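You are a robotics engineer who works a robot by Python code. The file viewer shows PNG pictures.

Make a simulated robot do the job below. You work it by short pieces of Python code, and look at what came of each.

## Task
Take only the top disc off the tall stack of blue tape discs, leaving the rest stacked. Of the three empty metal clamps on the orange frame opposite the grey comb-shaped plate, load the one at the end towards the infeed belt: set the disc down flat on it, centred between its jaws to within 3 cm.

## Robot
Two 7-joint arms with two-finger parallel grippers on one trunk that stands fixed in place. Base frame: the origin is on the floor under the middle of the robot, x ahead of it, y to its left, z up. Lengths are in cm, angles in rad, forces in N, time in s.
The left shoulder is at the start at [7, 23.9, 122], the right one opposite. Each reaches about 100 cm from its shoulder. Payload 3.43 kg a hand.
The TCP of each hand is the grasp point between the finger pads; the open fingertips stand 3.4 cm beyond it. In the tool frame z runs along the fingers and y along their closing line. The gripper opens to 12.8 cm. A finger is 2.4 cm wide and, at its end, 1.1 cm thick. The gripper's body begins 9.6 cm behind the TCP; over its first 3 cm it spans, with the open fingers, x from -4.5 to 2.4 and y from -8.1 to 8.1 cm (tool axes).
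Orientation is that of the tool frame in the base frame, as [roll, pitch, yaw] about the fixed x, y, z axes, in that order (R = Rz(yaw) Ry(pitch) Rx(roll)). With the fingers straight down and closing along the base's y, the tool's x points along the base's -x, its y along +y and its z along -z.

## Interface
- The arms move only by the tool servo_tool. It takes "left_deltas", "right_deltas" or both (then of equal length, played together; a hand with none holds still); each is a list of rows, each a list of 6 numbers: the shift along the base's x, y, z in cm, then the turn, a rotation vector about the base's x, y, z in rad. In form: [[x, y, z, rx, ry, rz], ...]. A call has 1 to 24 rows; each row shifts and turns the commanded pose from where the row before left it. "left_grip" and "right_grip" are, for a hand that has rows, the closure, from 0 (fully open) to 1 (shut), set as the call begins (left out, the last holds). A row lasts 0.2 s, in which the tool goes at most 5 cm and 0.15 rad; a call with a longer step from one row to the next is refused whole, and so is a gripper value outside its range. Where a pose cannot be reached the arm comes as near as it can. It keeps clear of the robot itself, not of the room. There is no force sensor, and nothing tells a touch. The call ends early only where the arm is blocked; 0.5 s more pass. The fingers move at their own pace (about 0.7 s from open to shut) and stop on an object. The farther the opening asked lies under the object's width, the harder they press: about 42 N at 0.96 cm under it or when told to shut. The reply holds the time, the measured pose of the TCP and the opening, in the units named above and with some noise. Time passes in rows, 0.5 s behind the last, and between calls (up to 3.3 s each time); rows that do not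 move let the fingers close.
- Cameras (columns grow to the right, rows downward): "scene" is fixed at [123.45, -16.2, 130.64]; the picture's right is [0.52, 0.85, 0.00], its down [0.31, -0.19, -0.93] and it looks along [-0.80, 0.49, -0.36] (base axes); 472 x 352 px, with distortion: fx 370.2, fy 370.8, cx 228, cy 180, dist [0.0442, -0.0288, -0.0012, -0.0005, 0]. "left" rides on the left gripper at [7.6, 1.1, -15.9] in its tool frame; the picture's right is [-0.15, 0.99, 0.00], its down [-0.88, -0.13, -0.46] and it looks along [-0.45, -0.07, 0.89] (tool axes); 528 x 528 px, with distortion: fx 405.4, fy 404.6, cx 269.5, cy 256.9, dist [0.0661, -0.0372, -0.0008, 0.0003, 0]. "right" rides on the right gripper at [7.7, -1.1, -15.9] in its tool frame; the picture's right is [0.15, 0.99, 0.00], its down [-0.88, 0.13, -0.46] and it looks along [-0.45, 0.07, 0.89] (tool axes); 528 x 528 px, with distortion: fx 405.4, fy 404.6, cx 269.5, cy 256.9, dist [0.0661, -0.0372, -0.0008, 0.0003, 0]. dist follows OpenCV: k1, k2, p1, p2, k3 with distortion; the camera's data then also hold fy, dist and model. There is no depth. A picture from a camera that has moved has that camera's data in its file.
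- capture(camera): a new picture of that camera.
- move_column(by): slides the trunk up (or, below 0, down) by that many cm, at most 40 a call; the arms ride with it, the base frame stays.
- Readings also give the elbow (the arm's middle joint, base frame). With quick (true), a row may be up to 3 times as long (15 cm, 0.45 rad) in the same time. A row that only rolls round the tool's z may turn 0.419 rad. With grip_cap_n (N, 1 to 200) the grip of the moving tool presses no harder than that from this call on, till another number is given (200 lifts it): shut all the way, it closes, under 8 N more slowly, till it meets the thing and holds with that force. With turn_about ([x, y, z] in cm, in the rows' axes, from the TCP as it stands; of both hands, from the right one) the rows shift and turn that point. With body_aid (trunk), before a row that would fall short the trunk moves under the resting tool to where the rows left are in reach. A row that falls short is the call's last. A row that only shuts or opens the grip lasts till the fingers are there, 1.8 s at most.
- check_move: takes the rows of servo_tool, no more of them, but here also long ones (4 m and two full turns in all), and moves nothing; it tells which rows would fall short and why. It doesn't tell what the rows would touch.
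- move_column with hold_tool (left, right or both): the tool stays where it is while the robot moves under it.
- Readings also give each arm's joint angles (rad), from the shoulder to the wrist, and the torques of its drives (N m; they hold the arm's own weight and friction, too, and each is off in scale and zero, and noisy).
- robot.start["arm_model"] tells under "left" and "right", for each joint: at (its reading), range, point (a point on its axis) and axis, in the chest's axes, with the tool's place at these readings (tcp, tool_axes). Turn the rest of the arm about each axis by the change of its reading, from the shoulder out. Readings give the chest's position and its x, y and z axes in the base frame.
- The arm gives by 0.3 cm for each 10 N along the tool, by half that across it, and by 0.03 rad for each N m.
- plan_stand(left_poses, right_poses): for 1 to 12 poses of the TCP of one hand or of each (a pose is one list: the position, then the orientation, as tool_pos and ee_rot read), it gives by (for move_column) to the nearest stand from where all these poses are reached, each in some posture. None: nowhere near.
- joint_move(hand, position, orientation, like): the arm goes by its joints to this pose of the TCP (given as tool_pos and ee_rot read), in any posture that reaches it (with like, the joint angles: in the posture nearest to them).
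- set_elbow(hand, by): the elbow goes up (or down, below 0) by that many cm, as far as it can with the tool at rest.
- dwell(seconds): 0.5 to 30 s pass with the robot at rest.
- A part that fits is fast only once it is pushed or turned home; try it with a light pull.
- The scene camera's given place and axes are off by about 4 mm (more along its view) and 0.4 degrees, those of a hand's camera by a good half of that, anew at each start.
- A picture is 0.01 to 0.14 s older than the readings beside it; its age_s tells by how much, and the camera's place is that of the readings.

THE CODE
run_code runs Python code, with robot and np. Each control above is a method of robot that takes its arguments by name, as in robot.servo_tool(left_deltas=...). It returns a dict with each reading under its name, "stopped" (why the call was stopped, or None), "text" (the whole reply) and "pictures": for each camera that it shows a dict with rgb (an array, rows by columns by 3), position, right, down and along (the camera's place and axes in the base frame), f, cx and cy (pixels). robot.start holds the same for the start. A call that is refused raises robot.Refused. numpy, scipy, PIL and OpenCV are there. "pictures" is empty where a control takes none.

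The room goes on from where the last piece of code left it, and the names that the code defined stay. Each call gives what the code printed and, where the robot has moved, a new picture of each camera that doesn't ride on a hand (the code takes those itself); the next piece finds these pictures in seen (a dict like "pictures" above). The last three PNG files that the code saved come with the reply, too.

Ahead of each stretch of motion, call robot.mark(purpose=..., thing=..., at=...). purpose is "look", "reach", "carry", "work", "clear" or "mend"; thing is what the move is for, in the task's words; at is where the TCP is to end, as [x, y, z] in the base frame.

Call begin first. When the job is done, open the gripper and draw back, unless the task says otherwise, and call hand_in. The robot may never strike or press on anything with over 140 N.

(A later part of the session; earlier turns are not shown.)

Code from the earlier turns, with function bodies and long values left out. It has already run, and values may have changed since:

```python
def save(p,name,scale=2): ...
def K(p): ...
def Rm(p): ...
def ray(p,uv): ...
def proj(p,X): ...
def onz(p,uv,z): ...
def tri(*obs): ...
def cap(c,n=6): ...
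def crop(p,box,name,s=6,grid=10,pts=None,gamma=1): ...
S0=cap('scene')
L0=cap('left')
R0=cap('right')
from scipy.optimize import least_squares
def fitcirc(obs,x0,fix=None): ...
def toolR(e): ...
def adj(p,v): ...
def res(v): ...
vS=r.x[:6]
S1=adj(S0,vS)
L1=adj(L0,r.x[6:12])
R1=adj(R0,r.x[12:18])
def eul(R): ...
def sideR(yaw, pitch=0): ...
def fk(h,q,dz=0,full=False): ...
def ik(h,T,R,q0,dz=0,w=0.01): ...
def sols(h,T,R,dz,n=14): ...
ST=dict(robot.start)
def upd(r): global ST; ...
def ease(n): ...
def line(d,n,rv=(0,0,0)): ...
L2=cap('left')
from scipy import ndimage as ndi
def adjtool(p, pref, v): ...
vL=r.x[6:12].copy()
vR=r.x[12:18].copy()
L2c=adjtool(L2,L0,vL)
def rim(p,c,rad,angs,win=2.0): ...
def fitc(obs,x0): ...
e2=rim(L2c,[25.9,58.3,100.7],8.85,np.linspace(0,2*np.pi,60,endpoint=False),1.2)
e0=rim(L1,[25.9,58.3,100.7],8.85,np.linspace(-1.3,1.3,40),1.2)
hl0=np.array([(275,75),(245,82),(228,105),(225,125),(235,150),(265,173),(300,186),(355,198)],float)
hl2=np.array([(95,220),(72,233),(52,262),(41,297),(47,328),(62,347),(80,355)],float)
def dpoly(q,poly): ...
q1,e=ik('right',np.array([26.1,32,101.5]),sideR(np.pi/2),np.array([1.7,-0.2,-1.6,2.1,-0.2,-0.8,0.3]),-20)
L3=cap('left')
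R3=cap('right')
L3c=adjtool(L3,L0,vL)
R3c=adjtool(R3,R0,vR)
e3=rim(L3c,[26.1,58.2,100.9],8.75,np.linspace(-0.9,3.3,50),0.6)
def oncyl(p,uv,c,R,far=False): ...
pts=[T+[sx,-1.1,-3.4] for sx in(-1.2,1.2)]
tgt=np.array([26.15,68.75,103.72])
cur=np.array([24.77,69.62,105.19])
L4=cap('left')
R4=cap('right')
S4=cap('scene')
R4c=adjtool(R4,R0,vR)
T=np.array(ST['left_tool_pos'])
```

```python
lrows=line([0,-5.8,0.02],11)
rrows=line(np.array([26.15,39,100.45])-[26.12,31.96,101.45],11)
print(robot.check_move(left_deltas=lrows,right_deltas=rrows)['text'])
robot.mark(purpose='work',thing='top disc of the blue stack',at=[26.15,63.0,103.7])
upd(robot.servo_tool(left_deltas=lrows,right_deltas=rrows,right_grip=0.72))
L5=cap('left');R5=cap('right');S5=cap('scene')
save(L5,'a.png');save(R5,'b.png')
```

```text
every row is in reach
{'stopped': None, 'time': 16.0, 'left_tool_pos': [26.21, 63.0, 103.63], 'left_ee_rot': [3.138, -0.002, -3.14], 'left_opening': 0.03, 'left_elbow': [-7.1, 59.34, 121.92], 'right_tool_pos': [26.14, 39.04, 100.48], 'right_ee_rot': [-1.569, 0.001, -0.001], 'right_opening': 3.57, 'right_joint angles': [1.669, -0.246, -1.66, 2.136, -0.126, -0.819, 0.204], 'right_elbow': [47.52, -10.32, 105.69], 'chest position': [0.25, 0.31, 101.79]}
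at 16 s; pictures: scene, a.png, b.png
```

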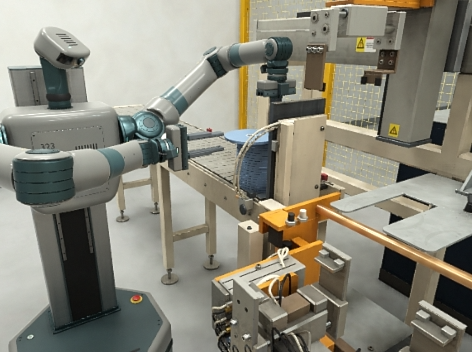

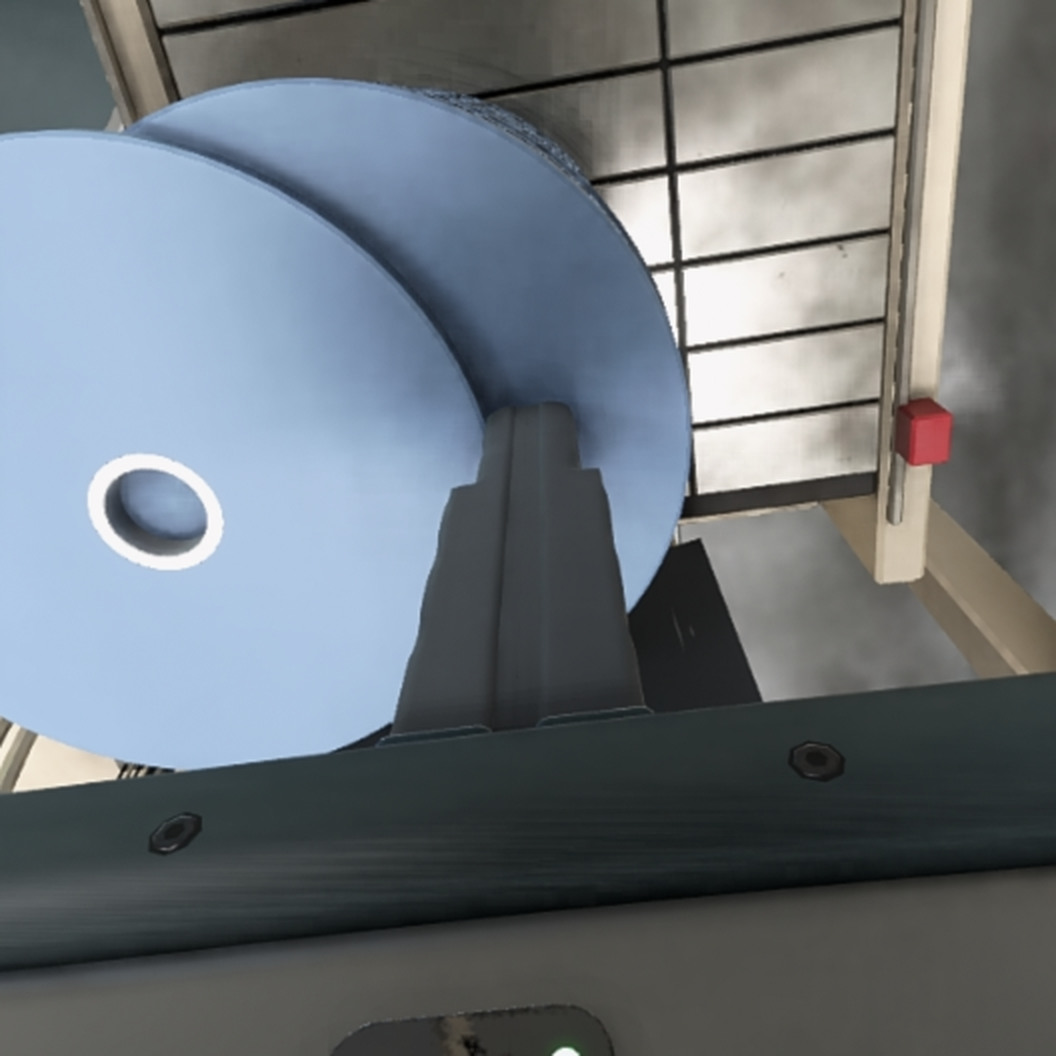

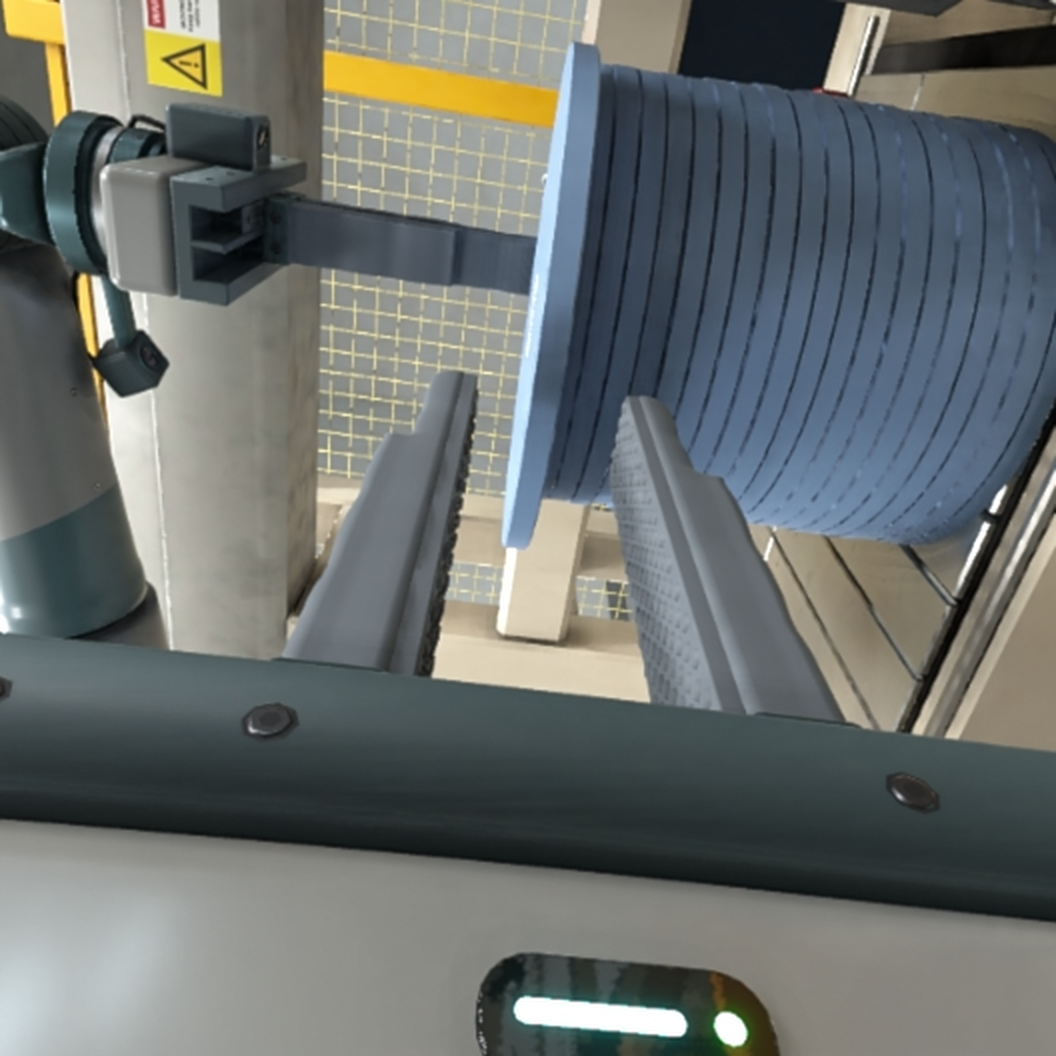

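```python
L5c=adjtool(L5,L0,vL);R5c=adjtool(R5,R0,vR);S5c=adj(S5,vS)
def hub(p,z,box):
    x0,y0,x1,y1=box;a=p['rgb'][y0:y1,x0:x1].astype(float);m=a[...,0]>215
    lab,n=ndi.label(m);m=lab==(np.argmax(np.bincount(lab.ravel())[1:])+1);m=ndi.binary_fill_holes(m)
    e=m&~ndi.binary_erosion(m);v,u=np.nonzero(e);X=np.array([onz(p,(a+x0,b+y0),z) for a,b in zip(u,v)])
    s=least_squares(lambda c:np.hypot(X[:,0]-c[0],X[:,1]-c[1])-c[2],[*X[:,:2].mean(0),1.6]);return s.x.round(2)
print('before',hub(L3c,100.85,(25,225,115,305)),hub(L2c,100.85,(130,145,185,195)),'now',hub(L5c,100.85,(30,215,125,300)))
hr3=np.array([(452,0),(490,22),(527,43)],float)
for uv in[(234.5,180),(235.5,162),(238,154),(241,148),(245,142),(250,136),(262,127)]:
    d=ray(S1,uv);ts=np.linspace(90,125,300);X=S1['position']+ts[:,None]*d
    e=np.array([dpoly(a,hl0)+dpoly(b,hl2) for a,b in zip(proj(L1,X),proj(L2c,X))]);i=np.argmin(e);print(X[i].round(1),round(e[i],1),X[e<e[i]+3][[0,-1]].round(1).tolist())
for uv in hr3:
    d=ray(R3c,uv);ts=np.linspace(15,45,300);X=R3c['position']+ts[:,None]*d
    e=[dpoly(a,hl0)+dpoly(b,hl2) for a,b in zip(proj(L1,X),proj(L2c,X))];i=np.argmin(e);print('R',X[i].round(1),round(e[i],1))
c=np.array([26.15,53.2])
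t=np.linspace(0,2*np.pi,40)
crop(R5,(200,10,360,290),'a.png',4,10,pts=np.r_[proj(R5c,np.c_[c[0]+8.75*np.cos(t),c[1]+8.75*np.sin(t),np.full(40,100.85)]),proj(R5c,np.c_[c[0]+8.75*np.cos(t),c[1]+8.75*np.sin(t),np.full(40,100.0)])])
crop(S5,(170,100,290,200),'b.png',9,10,pts=proj(S5c,np.c_[c[0]+8.75*np.cos(t),c[1]+8.75*np.sin(t),np.full(40,100.85)]))
```

```text
before [26.17 58.24  1.62] [26.13 58.18  1.59] now [26.51 53.14  1.64]
[36.7 40.4 90.9] 3.5 [[37.6, 39.8, 91.2], [35.1, 41.4, 90.1]]
[36.3 40.9 96.3] 2.1 [[37.4, 40.2, 96.7], [35.7, 41.3, 96.1]]
[38.1 40.6 99.3] 3.2 [[38.4, 40.4, 99.4], [34.4, 43.0, 97.9]]
[34.4 44.1 99.6] 0.5 [[38.9, 41.0, 101.2], [34.2, 44.2, 99.5]]
[ 39.7  41.8 103. ] 4.6 [[39.9, 41.7, 103.1], [39.5, 42.0, 102.9]]
[ 40.4  43.  104.8] 1.9 [[40.5, 42.9, 104.8], [40.2, 43.2, 104.7]]
[ 41.8  46.  107.2] 0.7 [[41.9, 46.0, 107.2], [41.7, 46.1, 107.2]]
R [36.6 40.5 93.7] 0.8
R [36.  41.2 91.1] 3.4
R [35.4 41.9 88.4] 1.3
at 16 s; pictures: a.png, b.png
```

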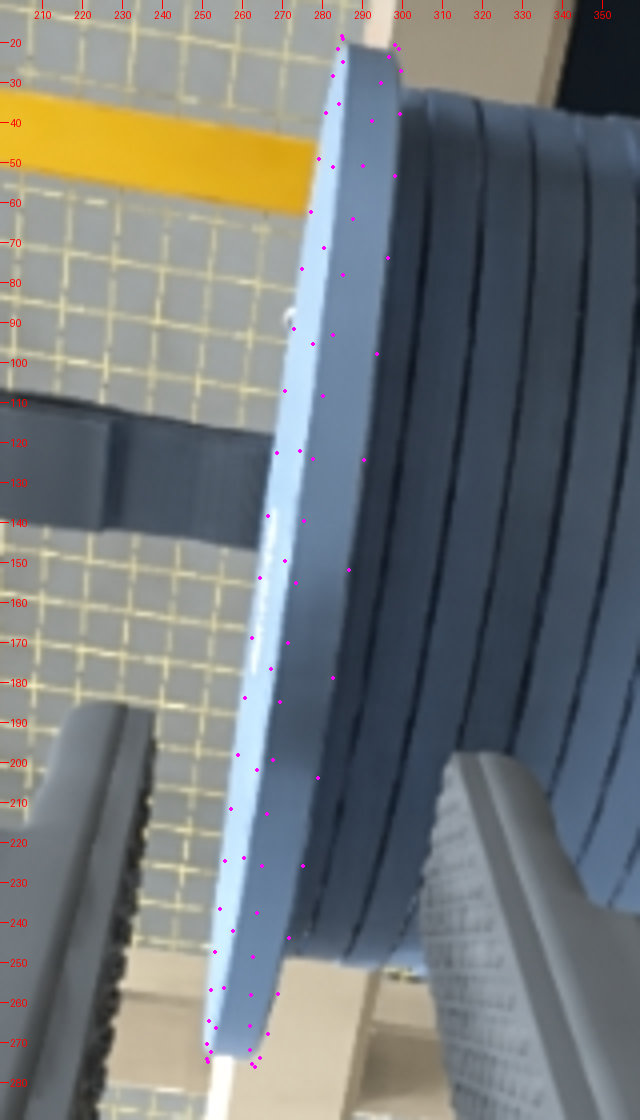

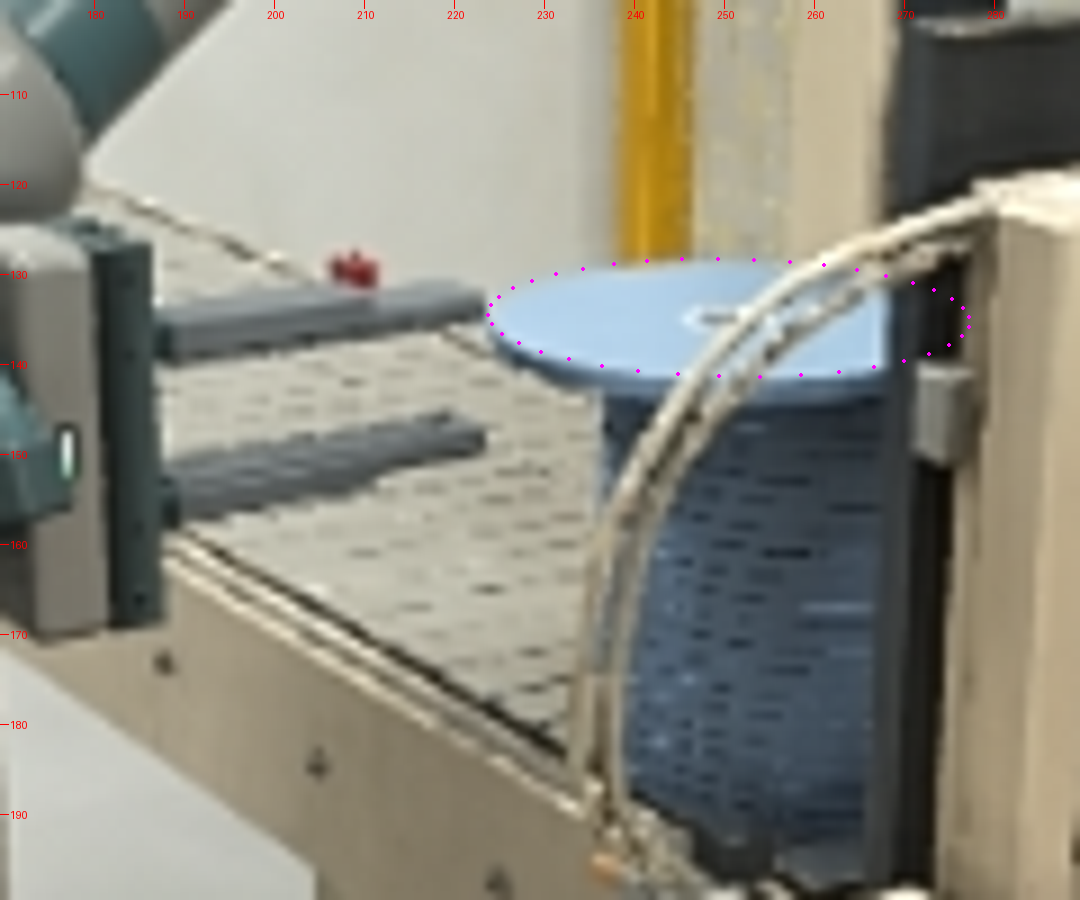

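```python
rrows=line(np.array([26.35,44.6,100.45])-[26.14,39.02,100.46],7)
lrows=[[0,0.5,0.6,0,0,0]]+line([0,0.5,15],6)
print(robot.check_move(left_deltas=lrows,right_deltas=rrows)['text'])
robot.mark(purpose='reach',thing='top disc of the blue stack',at=[26.35,44.6,100.45])
upd(robot.servo_tool(left_deltas=lrows,right_deltas=rrows))
R6=cap('right',2);save(R6,'c.png')
if ST['stopped'] is None and abs(ST['right_tool_pos'][2]-100.45)<.25 and abs(ST['right_tool_pos'][1]-44.6)<.3:
    upd(robot.servo_tool(right_deltas=[[0]*6],right_grip=1.0))
L7=cap('left');R7=cap('right');S7=cap('scene')
save(L7,'a.png');save(R7,'b.png')
```

```text
every row is in reach
{'stopped': None, 'time': 17.8, 'left_tool_pos': [26.32, 63.97, 119.27], 'left_ee_rot': [3.139, 0.0, -3.14], 'left_opening': 0.03, 'left_elbow': [-3.63, 55.79, 129.05], 'right_tool_pos': [26.35, 44.61, 100.55], 'right_ee_rot': [-1.569, 0.001, -0.001], 'right_opening': 3.57, 'right_joint angles': [1.667, -0.349, -1.66, 1.963, -0.131, -0.75, 0.222], 'right_elbow': [46.23, -6.12, 105.42], 'chest position': [0.24, 0.21, 101.85]}
{'stopped': None, 'time': 18.4, 'left_tool_pos': [26.3, 63.97, 119.25], 'left_ee_rot': [3.139, -0.002, -3.14], 'left_opening': 0.03, 'left_elbow': [-3.63, 55.79, 129.05], 'right_tool_pos': [26.33, 44.58, 100.57], 'right_ee_rot': [-1.571, 0.001, -0.001], 'right_opening': 0.83, 'right_joint angles': [1.67, -0.349, -1.66, 1.965, -0.127, -0.75, 0.222], 'right_elbow': [46.08, -6.3, 105.67], 'chest position': [0.23, 0.22, 101.85]}
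at 18 s; pictures: scene, c.png, a.png, b.png
```

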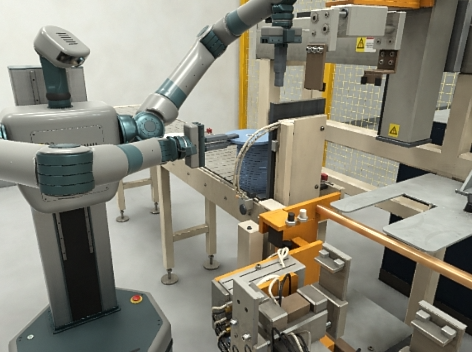

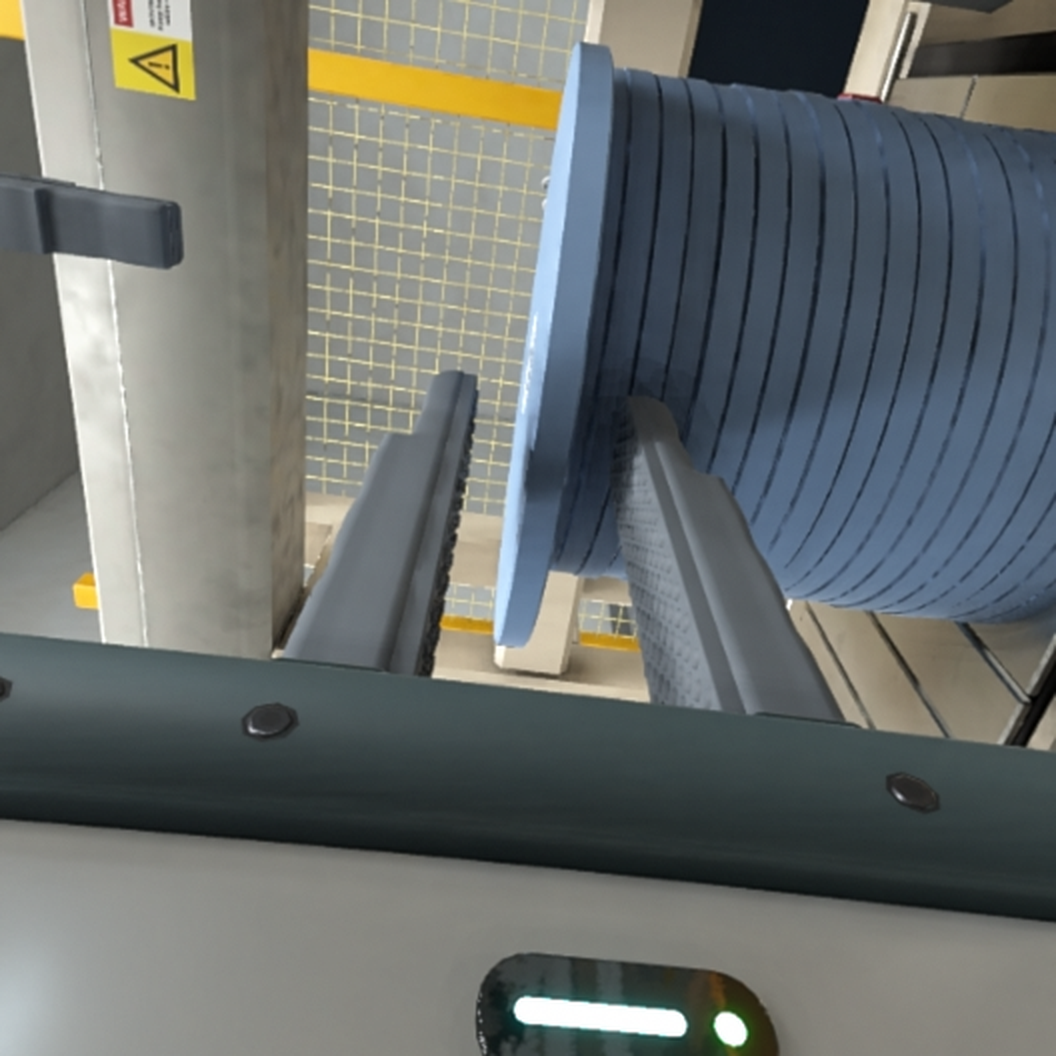

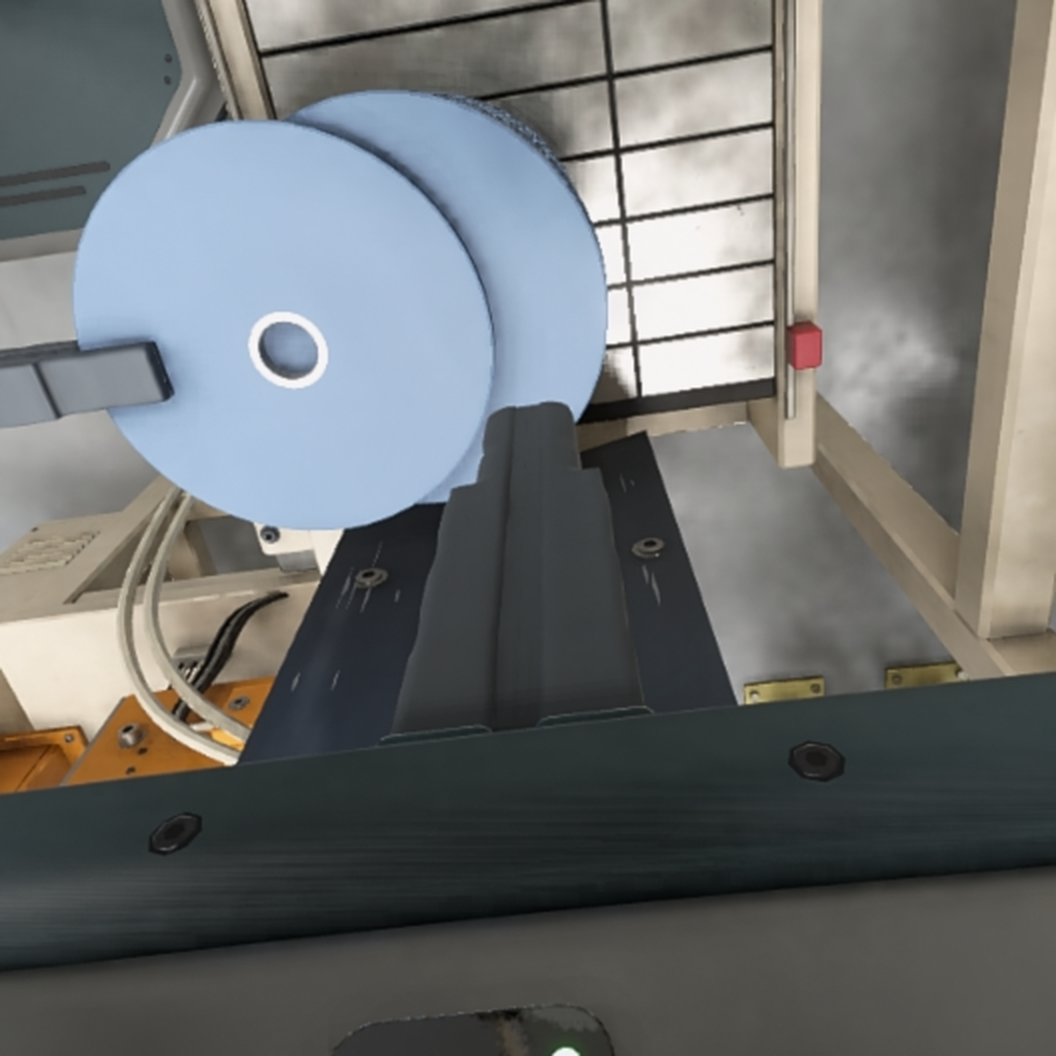

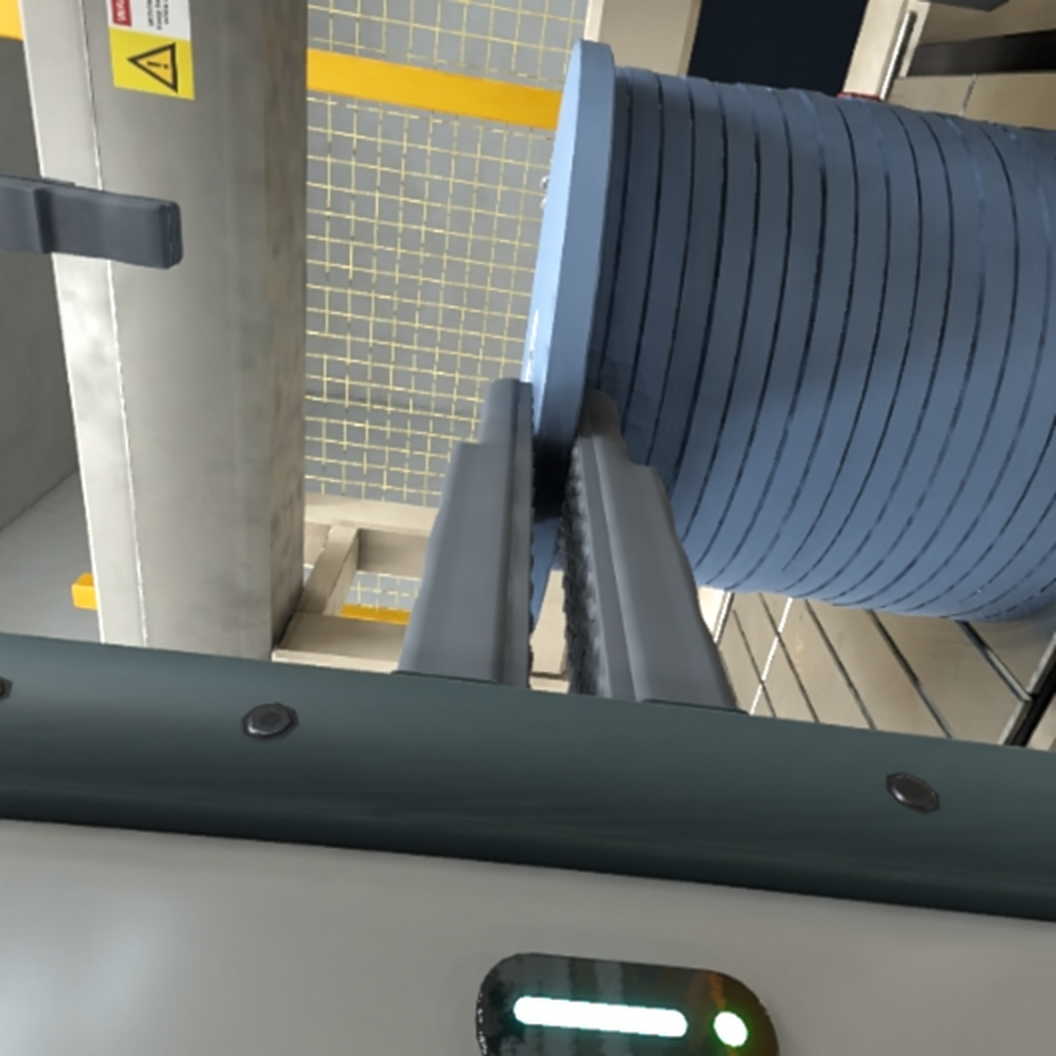

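```python
L7c=adjtool(L7,L0,vL)
print('hub',hub(L7c,100.95,(115,145,175,205)))
e7=rim(L7c,[26.35,53.15,100.95],8.72,np.r_[np.linspace(-1.2,0.3,12),np.linspace(2.9,4.4,12)],0.8)
s=least_squares(lambda c:[np.hypot(*(onz(L7c,uv,100.95)[:2]-c[:2]))-c[2] for uv in e7],[26,53,8.7],loss='soft_l1',f_scale=.05);print(s.x)
print('finger tip corners',onz(L7c,(77,171),102.0).round(2),onz(L7c,(84,200),102.0).round(2))
from scipy.interpolate import PchipInterpolator,CubicSpline
OFF=8.6
W=np.array([[26.35,53.18,100.52,90],[26.2,52.3,103,90],[25.3,44,104.3,90],[28,34,104.3,88.5],[39,28,103.5,77],[55,26.8,101.5,53],[70,26,98,29],[78,25.8,95.3,16.5],[80,25.8,93.2,14.3]])
d=np.r_[0,np.cumsum(np.linalg.norm(np.diff(W[:,:3],axis=0),axis=1))]
f=PchipInterpolator(d,W)
n=24;v=np.minimum(np.minimum(np.arange(1,n+1)*0.2,np.arange(n,0,-1)*0.2),1);sv=np.r_[0,np.cumsum(v)]/v.sum()*d[-1]
Q=f(sv);yw=np.radians(Q[:,3]);TT=Q[:,:3]-OFF*np.c_[np.cos(yw),np.sin(yw),0*yw]
crow=[list(np.r_[TT[i+1]-TT[i],0,0,yw[i+1]-yw[i]]) for i in range(n)]
print(np.round(crow,2));print(TT[-1])
hose=np.array([[36.4,40.9,96.3],[38.1,40.6,99.3],[38.9,41,101.2],[39.7,41.8,103],[40.4,43,104.8],[41.8,46,107.2]])
print('hose gap',min(np.hypot(*(h[:2]-q[:2]))-8.75 for h in hose[1:] for q in Q))
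print(robot.check_move(right_deltas=crow)['text'])
print(robot.check_move(right_deltas=crow[:-1]+[list(np.array(crow[-1])+[0,0,-4.2,0,0,0])])['text'])
```

```text
hub [26.56 53.34  1.61]
[26.56270672 53.34516771  8.69874851]
finger tip corners [ 25.27  48.43 102.  ] [ 27.73  48.12 102.  ]
[[-0.04 -0.18  0.9   0.    0.    0.  ]
 [-0.09 -0.56  1.44  0.    0.    0.  ]
 [-0.23 -1.49  0.67  0.    0.    0.  ]
 [-0.43 -3.21  0.55  0.    0.    0.  ]
 [-0.25 -4.2   0.21  0.    0.   -0.  ]
 [ 0.54 -4.05  0.    0.    0.   -0.01]
 [ 1.14 -3.81  0.    0.    0.   -0.01]
 [ 1.51 -2.74 -0.02  0.    0.   -0.02]
 [ 2.63 -2.3  -0.19  0.    0.   -0.05]
 [ 3.27 -1.72 -0.31  0.    0.   -0.07]
 [ 3.14 -0.77 -0.33  0.    0.   -0.08]
 [ 2.98 -0.19 -0.37  0.    0.   -0.09]
 [ 3.03  0.04 -0.45  0.    0.   -0.1 ]
 [ 3.07  0.21 -0.52  0.    0.   -0.11]
 [ 3.08  0.29 -0.58  0.    0.   -0.11]
 [ 3.09  0.33 -0.69  0.    0.   -0.1 ]
 [ 3.12  0.43 -0.83  0.    0.   -0.11]
 [ 3.17  0.52 -0.94  0.    0.   -0.11]
 [ 3.23  0.6  -1.01  0.    0.   -0.1 ]
 [ 3.4   0.71 -1.02  0.    0.   -0.11]
 [ 2.69  0.58 -1.    0.    0.   -0.08]
 [ 1.78  0.35 -1.05  0.    0.   -0.04]
 [ 1.02  0.17 -1.14  0.    0.   -0.02]
 [ 0.47  0.07 -0.64  0.    0.   -0.01]]
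[71.66646471 23.67580849 93.2       ]
hose gap 2.999223639526001
every row is in reach
every row is in reach
at 18 s; pictures: scene
```

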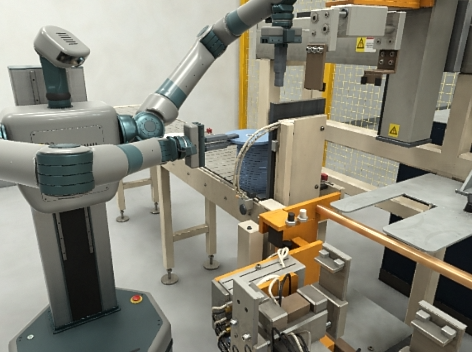

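```python
W=np.array([[26.35,53.18,100.52,90],[26.2,52.4,103,90],[24.9,44,104.5,90],[26.8,33.5,104.5,88.5],[38,27,103.5,77],[55,26.3,101.5,52],[70,25.9,98,29],[78,25.8,95.3,16.5],[80,25.8,93.2,14.3]])
d=np.r_[0,np.cumsum(np.linalg.norm(np.diff(W[:,:3],axis=0),axis=1))]
f=PchipInterpolator(d,W)
sv=np.r_[0,np.cumsum(v)]/v.sum()*d[-1]
Q=f(sv);yw=np.radians(Q[:,3]);TT=Q[:,:3]-OFF*np.c_[np.cos(yw),np.sin(yw),0*yw]
crow=[list(np.r_[TT[i+1]-TT[i],0,0,yw[i+1]-yw[i]]) for i in range(n)]
print('hose gap',min(np.hypot(*(h[:2]-q[:2]))-8.75 for h in hose[1:] for q in Q),np.linalg.norm(np.array(crow)[:,:3],axis=1).max())
t=robot.check_move(right_deltas=crow)['text'];print(t)
if t=='every row is in reach':
    robot.mark(purpose='carry',thing='top blue disc to the end clamp',at=TT[-1].tolist())
    upd(robot.servo_tool(right_deltas=crow))
    L8=cap('left');R8=cap('right');S8=cap('scene')
    save(L8,'a.png');save(R8,'b.png');crop(S8,(130,180,400,352),'c.png',5,10)
```

```text
hose gap 4.109776673631458 4.317562100739777
right hand would fall short: row 8, 9 (row 8: joint 4 at its end (1 is at the shoulder); short by 0.5 cm and 0.0 rad; another posture of the arm reaches the last pose; with body_aid the robot looks for a place from which the rows are in reach)
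at 18 s; pictures: scene
```

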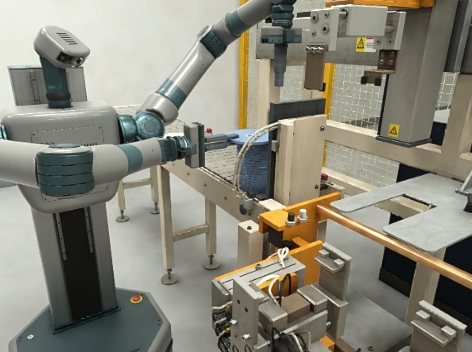

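```python
W=np.array([[26.35,53.18,100.52,90],[26.2,52.4,103,90],[24.9,44,104.5,91],[27.2,33.8,104.5,92],[38.5,27.3,103.5,82],[55,26.3,101.5,56],[70,25.9,98,30],[78,25.8,95.3,16.7],[80,25.8,93.2,14.3]])
d=np.r_[0,np.cumsum(np.linalg.norm(np.diff(W[:,:3],axis=0),axis=1))]
f=PchipInterpolator(d,W)
sv=np.r_[0,np.cumsum(v)]/v.sum()*d[-1]
Q=f(sv);yw=np.radians(Q[:,3]);TT=Q[:,:3]-OFF*np.c_[np.cos(yw),np.sin(yw),0*yw]
crow=[list(np.r_[TT[i+1]-TT[i],0,0,yw[i+1]-yw[i]]) for i in range(n)]
print('hose gap',min(np.hypot(*(h[:2]-q[:2]))-8.75 for h in hose[1:] for q in Q),np.linalg.norm(np.array(crow)[:,:3],axis=1).max(),np.abs(np.diff(yw)).max())
t=robot.check_move(right_deltas=crow)['text'];print(t)
if t=='every row is in reach':
    robot.mark(purpose='carry',thing='top blue disc to the end clamp',at=TT[-1].tolist())
    upd(robot.servo_tool(right_deltas=crow))
    L8=cap('left');R8=cap('right');S8=cap('scene')
    save(L8,'a.png');save(R8,'b.png');crop(S8,(130,180,400,352),'c.png',5,10)
```

```text
hose gap 3.8551454895928643 4.282539639824091 0.11776769932274167
every row is in reach
{'stopped': None, 'time': 24.3, 'left_tool_pos': [26.4, 63.82, 119.25], 'left_ee_rot': [3.139, -0.002, -3.14], 'left_opening': 0.03, 'left_elbow': [-3.9, 55.62, 129.25], 'right_tool_pos': [71.68, 23.78, 93.03], 'right_ee_rot': [-1.575, -0.003, -1.321], 'right_opening': 0.84, 'right_joint angles': [1.527, -0.12, -1.758, 1.557, -0.068, -1.436, 0.185], 'right_elbow': [49.24, -15.69, 99.51], 'chest position': [0.36, 0.34, 101.96]}
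at 24 s; pictures: scene, a.png, b.png, c.png
```

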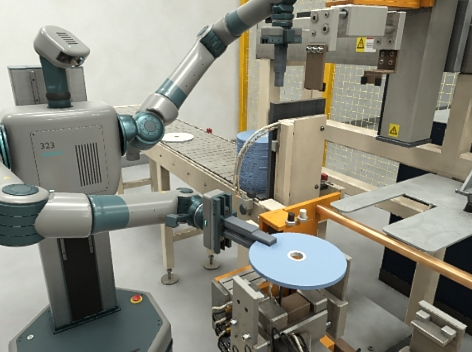

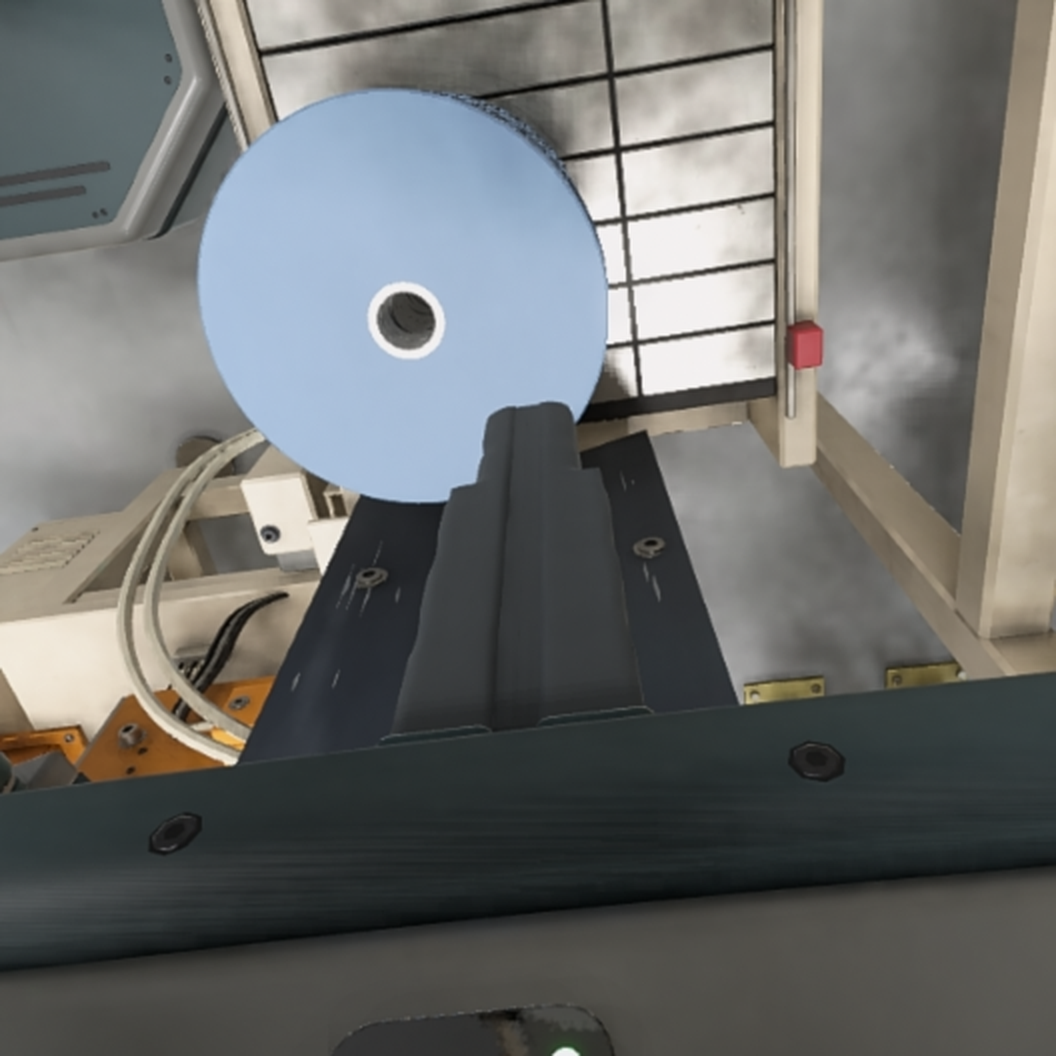

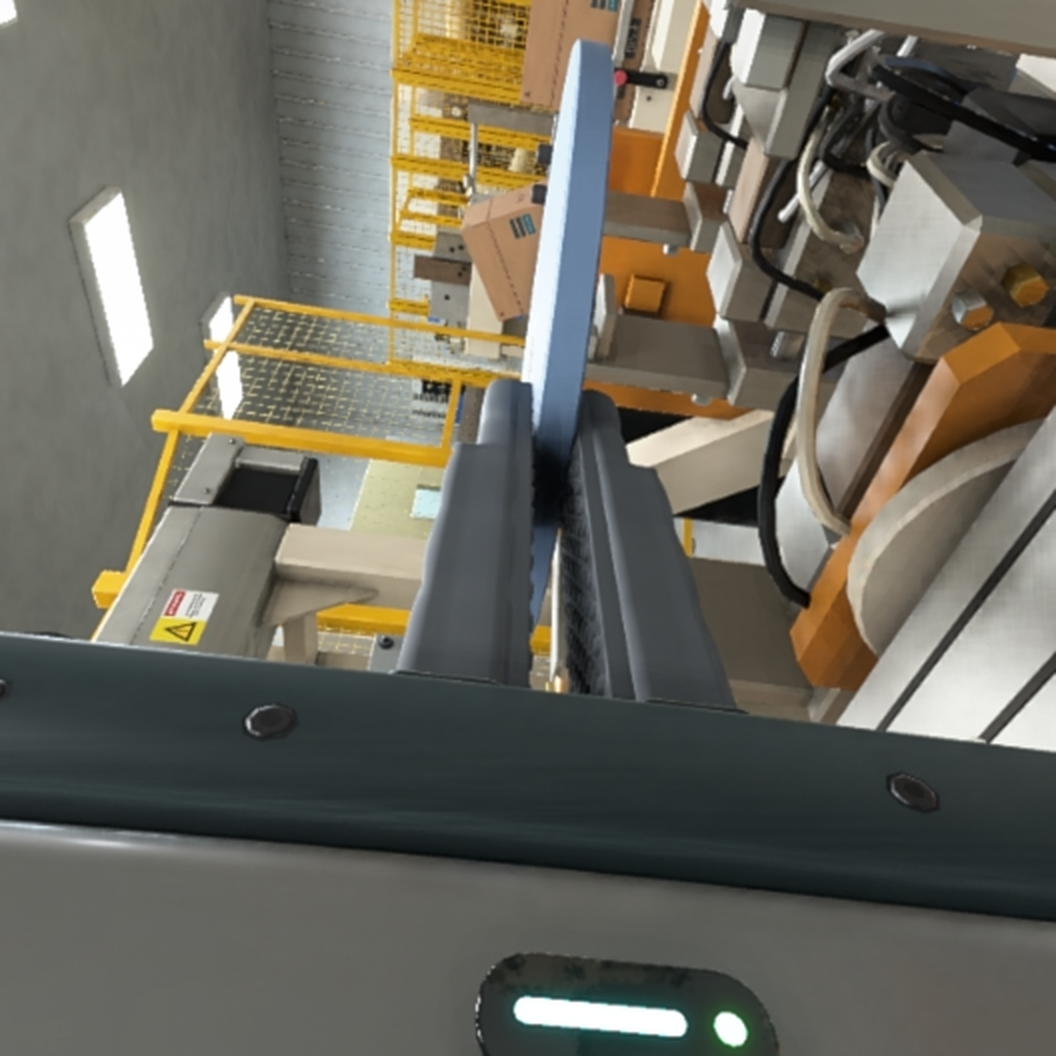

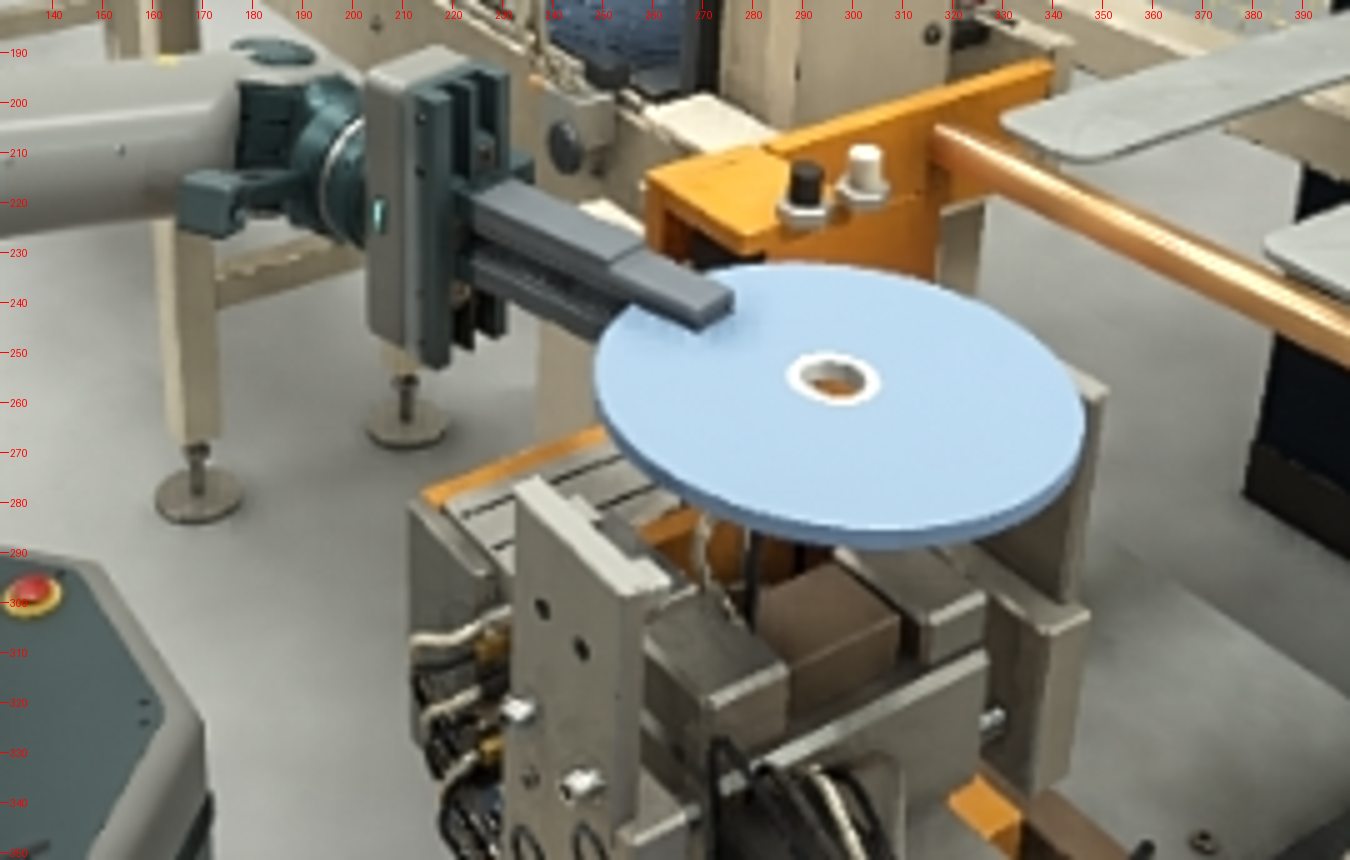

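```python
R8c=adjtool(R8,R0,vR);S8c=adj(S8,vS)
print(R8c['position'])
T=np.array(ST['right_tool_pos']);Rr=toolR(ST['right_ee_rot']);C=T+Rr@[0.1,-0.43,8.65];print('pred top centre',C)
e8=rim(S8c,C,8.7,np.r_[np.linspace(-1.6,2.8,40)],1.0)
for z in(C[2]-.3,C[2],C[2]+.3):
  s=least_squares(lambda c:[np.hypot(*(onz(S8c,uv,z)[:2]-c[:2]))-c[2] for uv in e8],[80,26,8.7],loss='soft_l1',f_scale=.05);print(z,s.x.round(2),hub(S8c,z,(283,245,310,265)))
pts=[[76.6,36.2,90.7],[83.4,36.2,90.7],[77.5,33.5,88.7],[82.6,33.5,88.7],[76.6,14.3,90.7],[76.6,15.4,90.7],[77.5,18.1,88.7],[82.7,18.1,88.7],[76.6,36.2,83]]
print(proj(R8c,pts).round(1))
crop(R8,(280,0,420,230),'a.png',6,10,pts=proj(R8c,pts))
crop(S0,(305,235,360,285),'b.png',18,5)
crop(S0,(225,268,280,318),'c.png',18,5,gamma=1.5)
```

```text
[57.94223193 12.75243791 94.06138639]
pred top centre [80.08763418 25.82301356 93.42393276]
93.12393276283126 [80.28 26.06  8.63] [80.04 26.14  1.6 ]
93.42393276283126 [80.63 25.72  8.57] [80.39 25.8   1.59]
93.72393276283125 [80.98 25.39  8.5 ] [80.74 25.47  1.58]
[[278.8 329. ]
 [279.9 265.7]
 [312.7 298.3]
 [309.6 251.2]
 [370.9 -40.4]
 [361.9  -4.7]
 [384.9  69.9]
 [368.1  38.2]
 [381.7 340.8]]
at 24 s; pictures: a.png, b.png, c.png
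```

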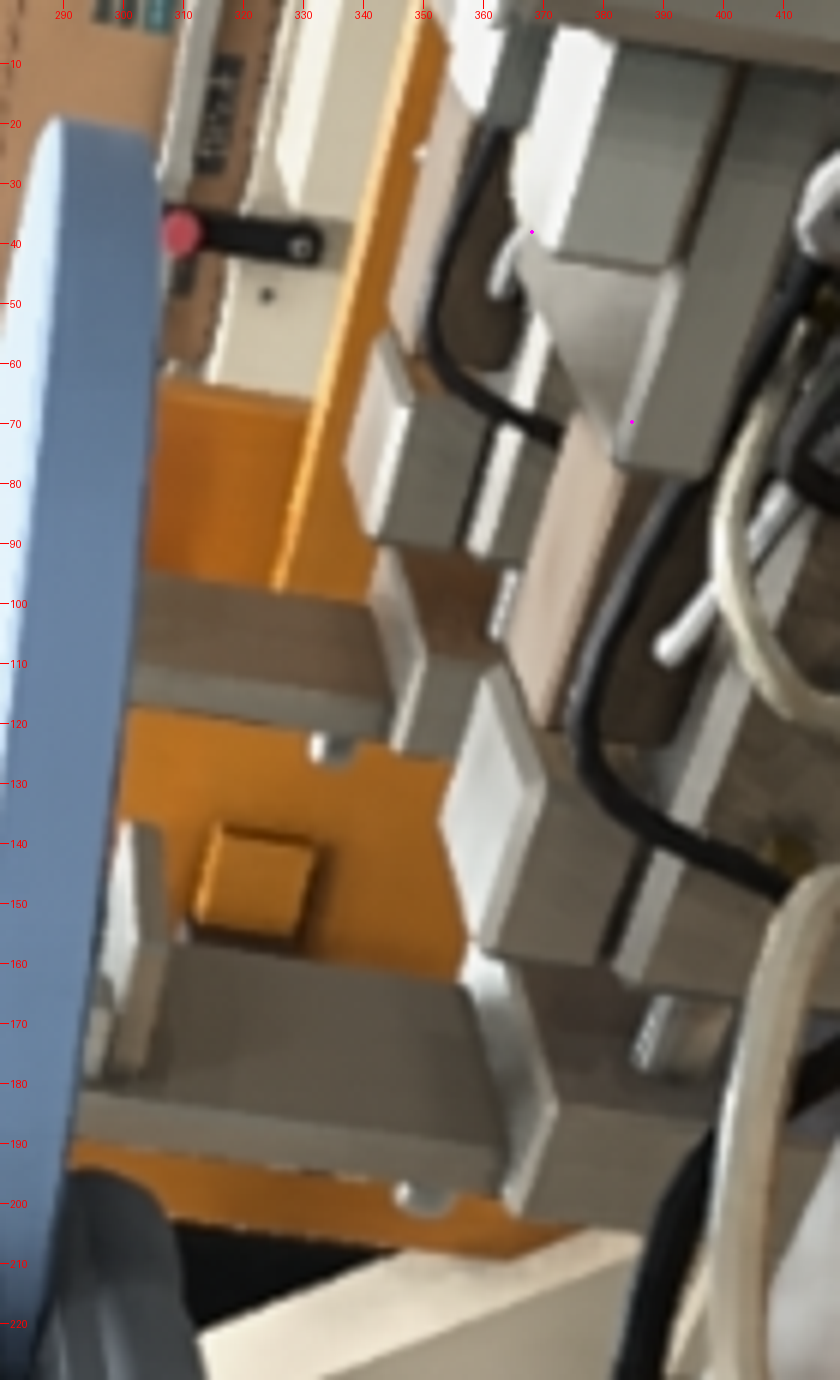

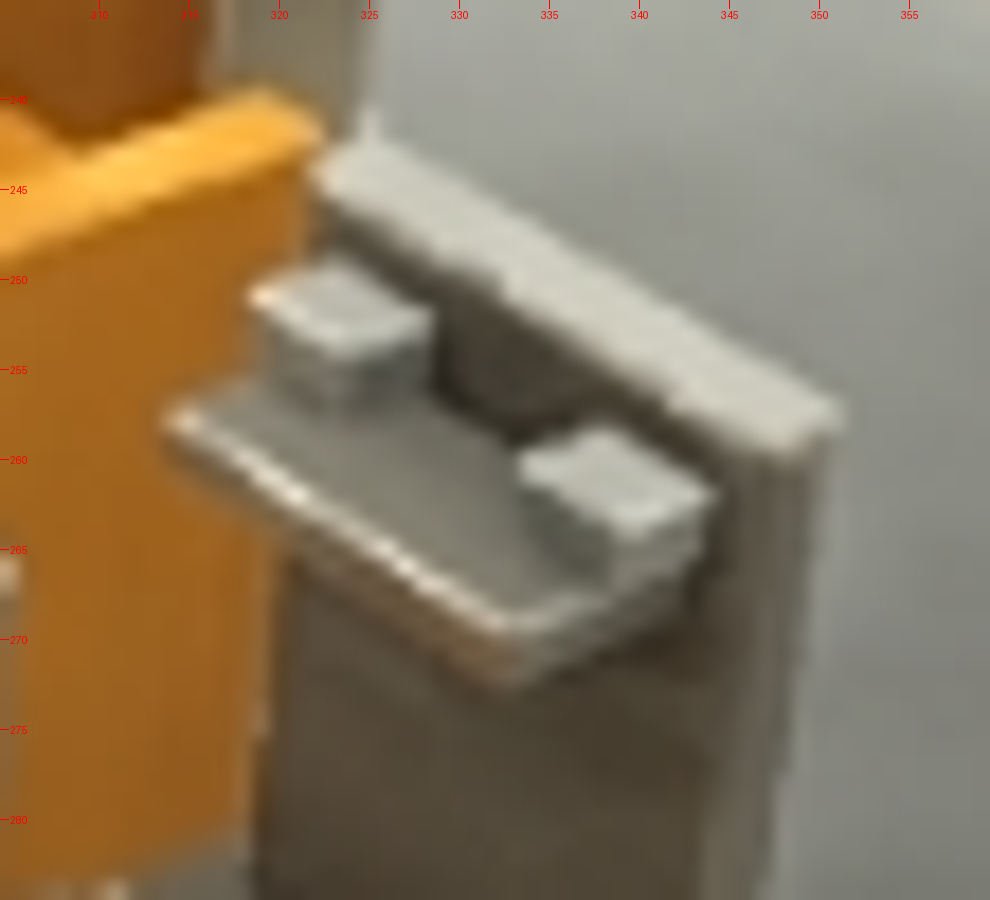

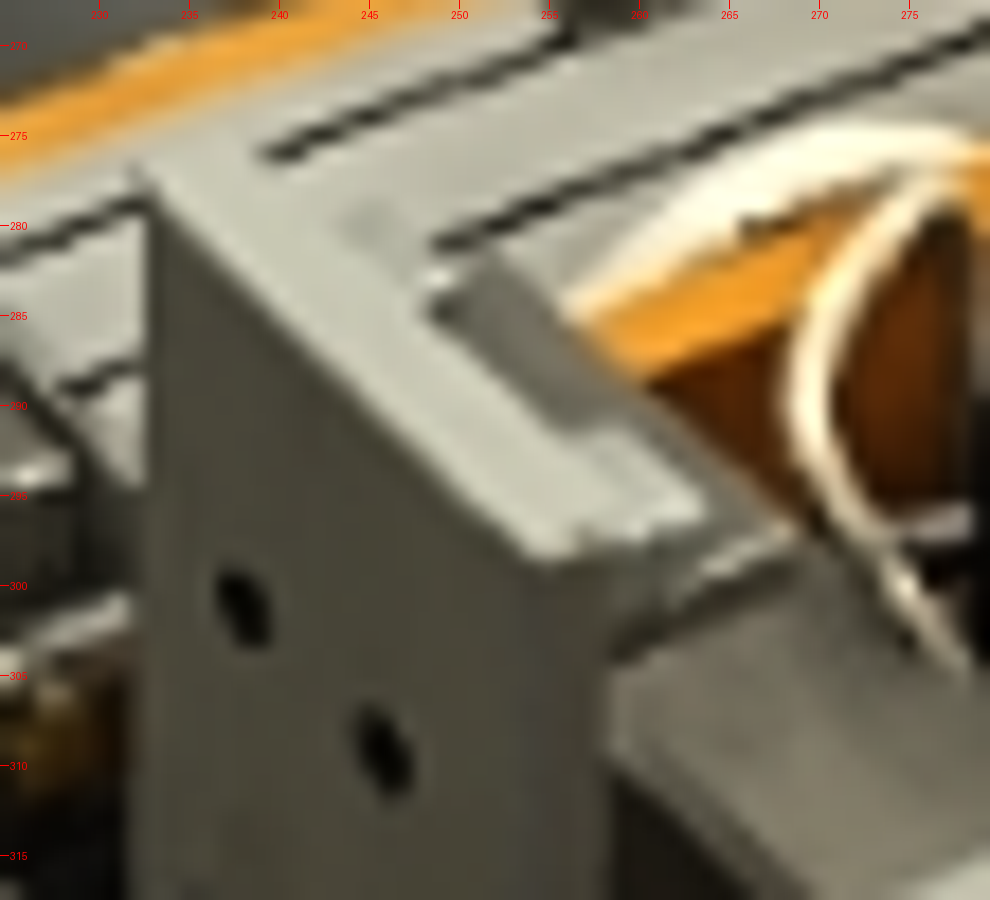

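```python
print('ledge c1',tri((R8c,(382.5,76)),(S1,(251.7,281.7)),(R1,(332.5,239.5))))
print('ledge c2',tri((R8c,(365.5,41.5)),(S1,(269,297)),(R1,(325.5,270.5))))
def onx(p,uv,x):
    d=ray(p,uv); return (p['position']+d*(x-p['position'][0])/d[0]).round(2)
for x in(77.3,77.6):print(x,'block top',onx(R8c,(372.3,41.5),x),'block foot',onx(R8c,(392,43.5),x),'ledge top',onx(R8c,(383,76.5),x),'ledge bottom',onx(R8c,(396.5,78.5),x))
for z in (88.5,88.7,88.9):
  print(z,'near ledge',[onz(S1,uv,z).round(2) for uv in[(251.7,281.7),(269,297)]],'far ledge',[onz(S1,uv,z).round(2) for uv in[(313.7,257.7),(332.7,269.3)]])
  print('   blocks near',[onz(S1,uv,z+1).round(2) for uv in[(258.5,291.3),(264,296.3)]],'far',[onz(S1,uv,z+1).round(2) for uv in[(318.3,250.8),(323.5,254),(333.3,260.3),(339.5,264)]])
# gripper body in the scene
print([ (proj(S8c,T+Rr@np.array(q))[0]).round(1).tolist() for q in([2.4,7.2,-9.6],[2.4,-7.2,-9.6],[-2.4,-7.2,-9.6],[2.4,6.5,-9.6],[2.4,-6.5,-9.6])])
crop(S8,(190,180,280,290),'a.png',10,10,pts=proj(S8c,[T+Rr@np.array([a,b,c]) for a in(2.4,-2.4) for b in(-7,7) for c in(-9.6,)]+[T+Rr@np.array([a,-1.5,3.4]) for a in(1.2,-1.2)]))
```

```text
ledge c1 (array([77.42, 18.17, 88.71]), [[1.9, -3.9], [0.2, -0.2], [0.8, -0.1]])
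ledge c2 (array([82.6 , 18.15, 88.81]), [[0.6, -2.1], [0.2, -0.0], [0.5, -0.2]])
77.3 block top [77.3  17.03 89.66] block foot [77.3  16.99 88.81] ledge top [77.3  18.32 88.75] ledge bottom [77.3  18.32 88.12]
77.6 block top [77.6  17.1  89.59] block foot [77.6  17.06 88.73] ledge top [77.6  18.41 88.66] ledge bottom [77.6  18.41 88.03]
88.5 near ledge [array([77.21, 18.27, 88.5 ]), array([82.29, 18.36, 88.5 ])] far ledge [array([77.26, 33.71, 88.5 ]), array([82.15, 33.99, 88.5 ])]
   blocks near [array([81.13, 16.92, 89.5 ]), array([82.69, 16.94, 89.5 ])] far [array([76.96, 35.17, 89.5 ]), array([78.39, 35.2 , 89.5 ]), array([81.03, 35.19, 89.5 ]), array([82.56, 35.26, 89.5 ])]
88.7 near ledge [array([77.43, 18.11, 88.7 ]), array([82.49, 18.2 , 88.7 ])] far ledge [array([77.48, 33.47, 88.7 ]), array([82.35, 33.75, 88.7 ])]
   blocks near [array([81.34, 16.76, 89.7 ]), array([82.89, 16.78, 89.7 ])] far [array([77.19, 34.92, 89.7 ]), array([78.61, 34.95, 89.7 ]), array([81.24, 34.94, 89.7 ]), array([82.76, 35.01, 89.7 ])]
88.9 near ledge [array([77.65, 17.95, 88.9 ]), array([82.68, 18.04, 88.9 ])] far ledge [array([77.7 , 33.24, 88.9 ]), array([82.54, 33.52, 88.9 ])]
   blocks near [array([81.55, 16.6 , 89.9 ]), array([83.09, 16.62, 89.9 ])] far [array([77.41, 34.67, 89.9 ]), array([78.83, 34.7 , 89.9 ]), array([81.45, 34.7 , 89.9 ]), array([82.96, 34.76, 89.9 ])]
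[[216.8, 256.2], [216.6, 195.7], [232.7, 189.4], [216.8, 253.5], [216.6, 198.8]]
at 24 s; pictures: a.png
```

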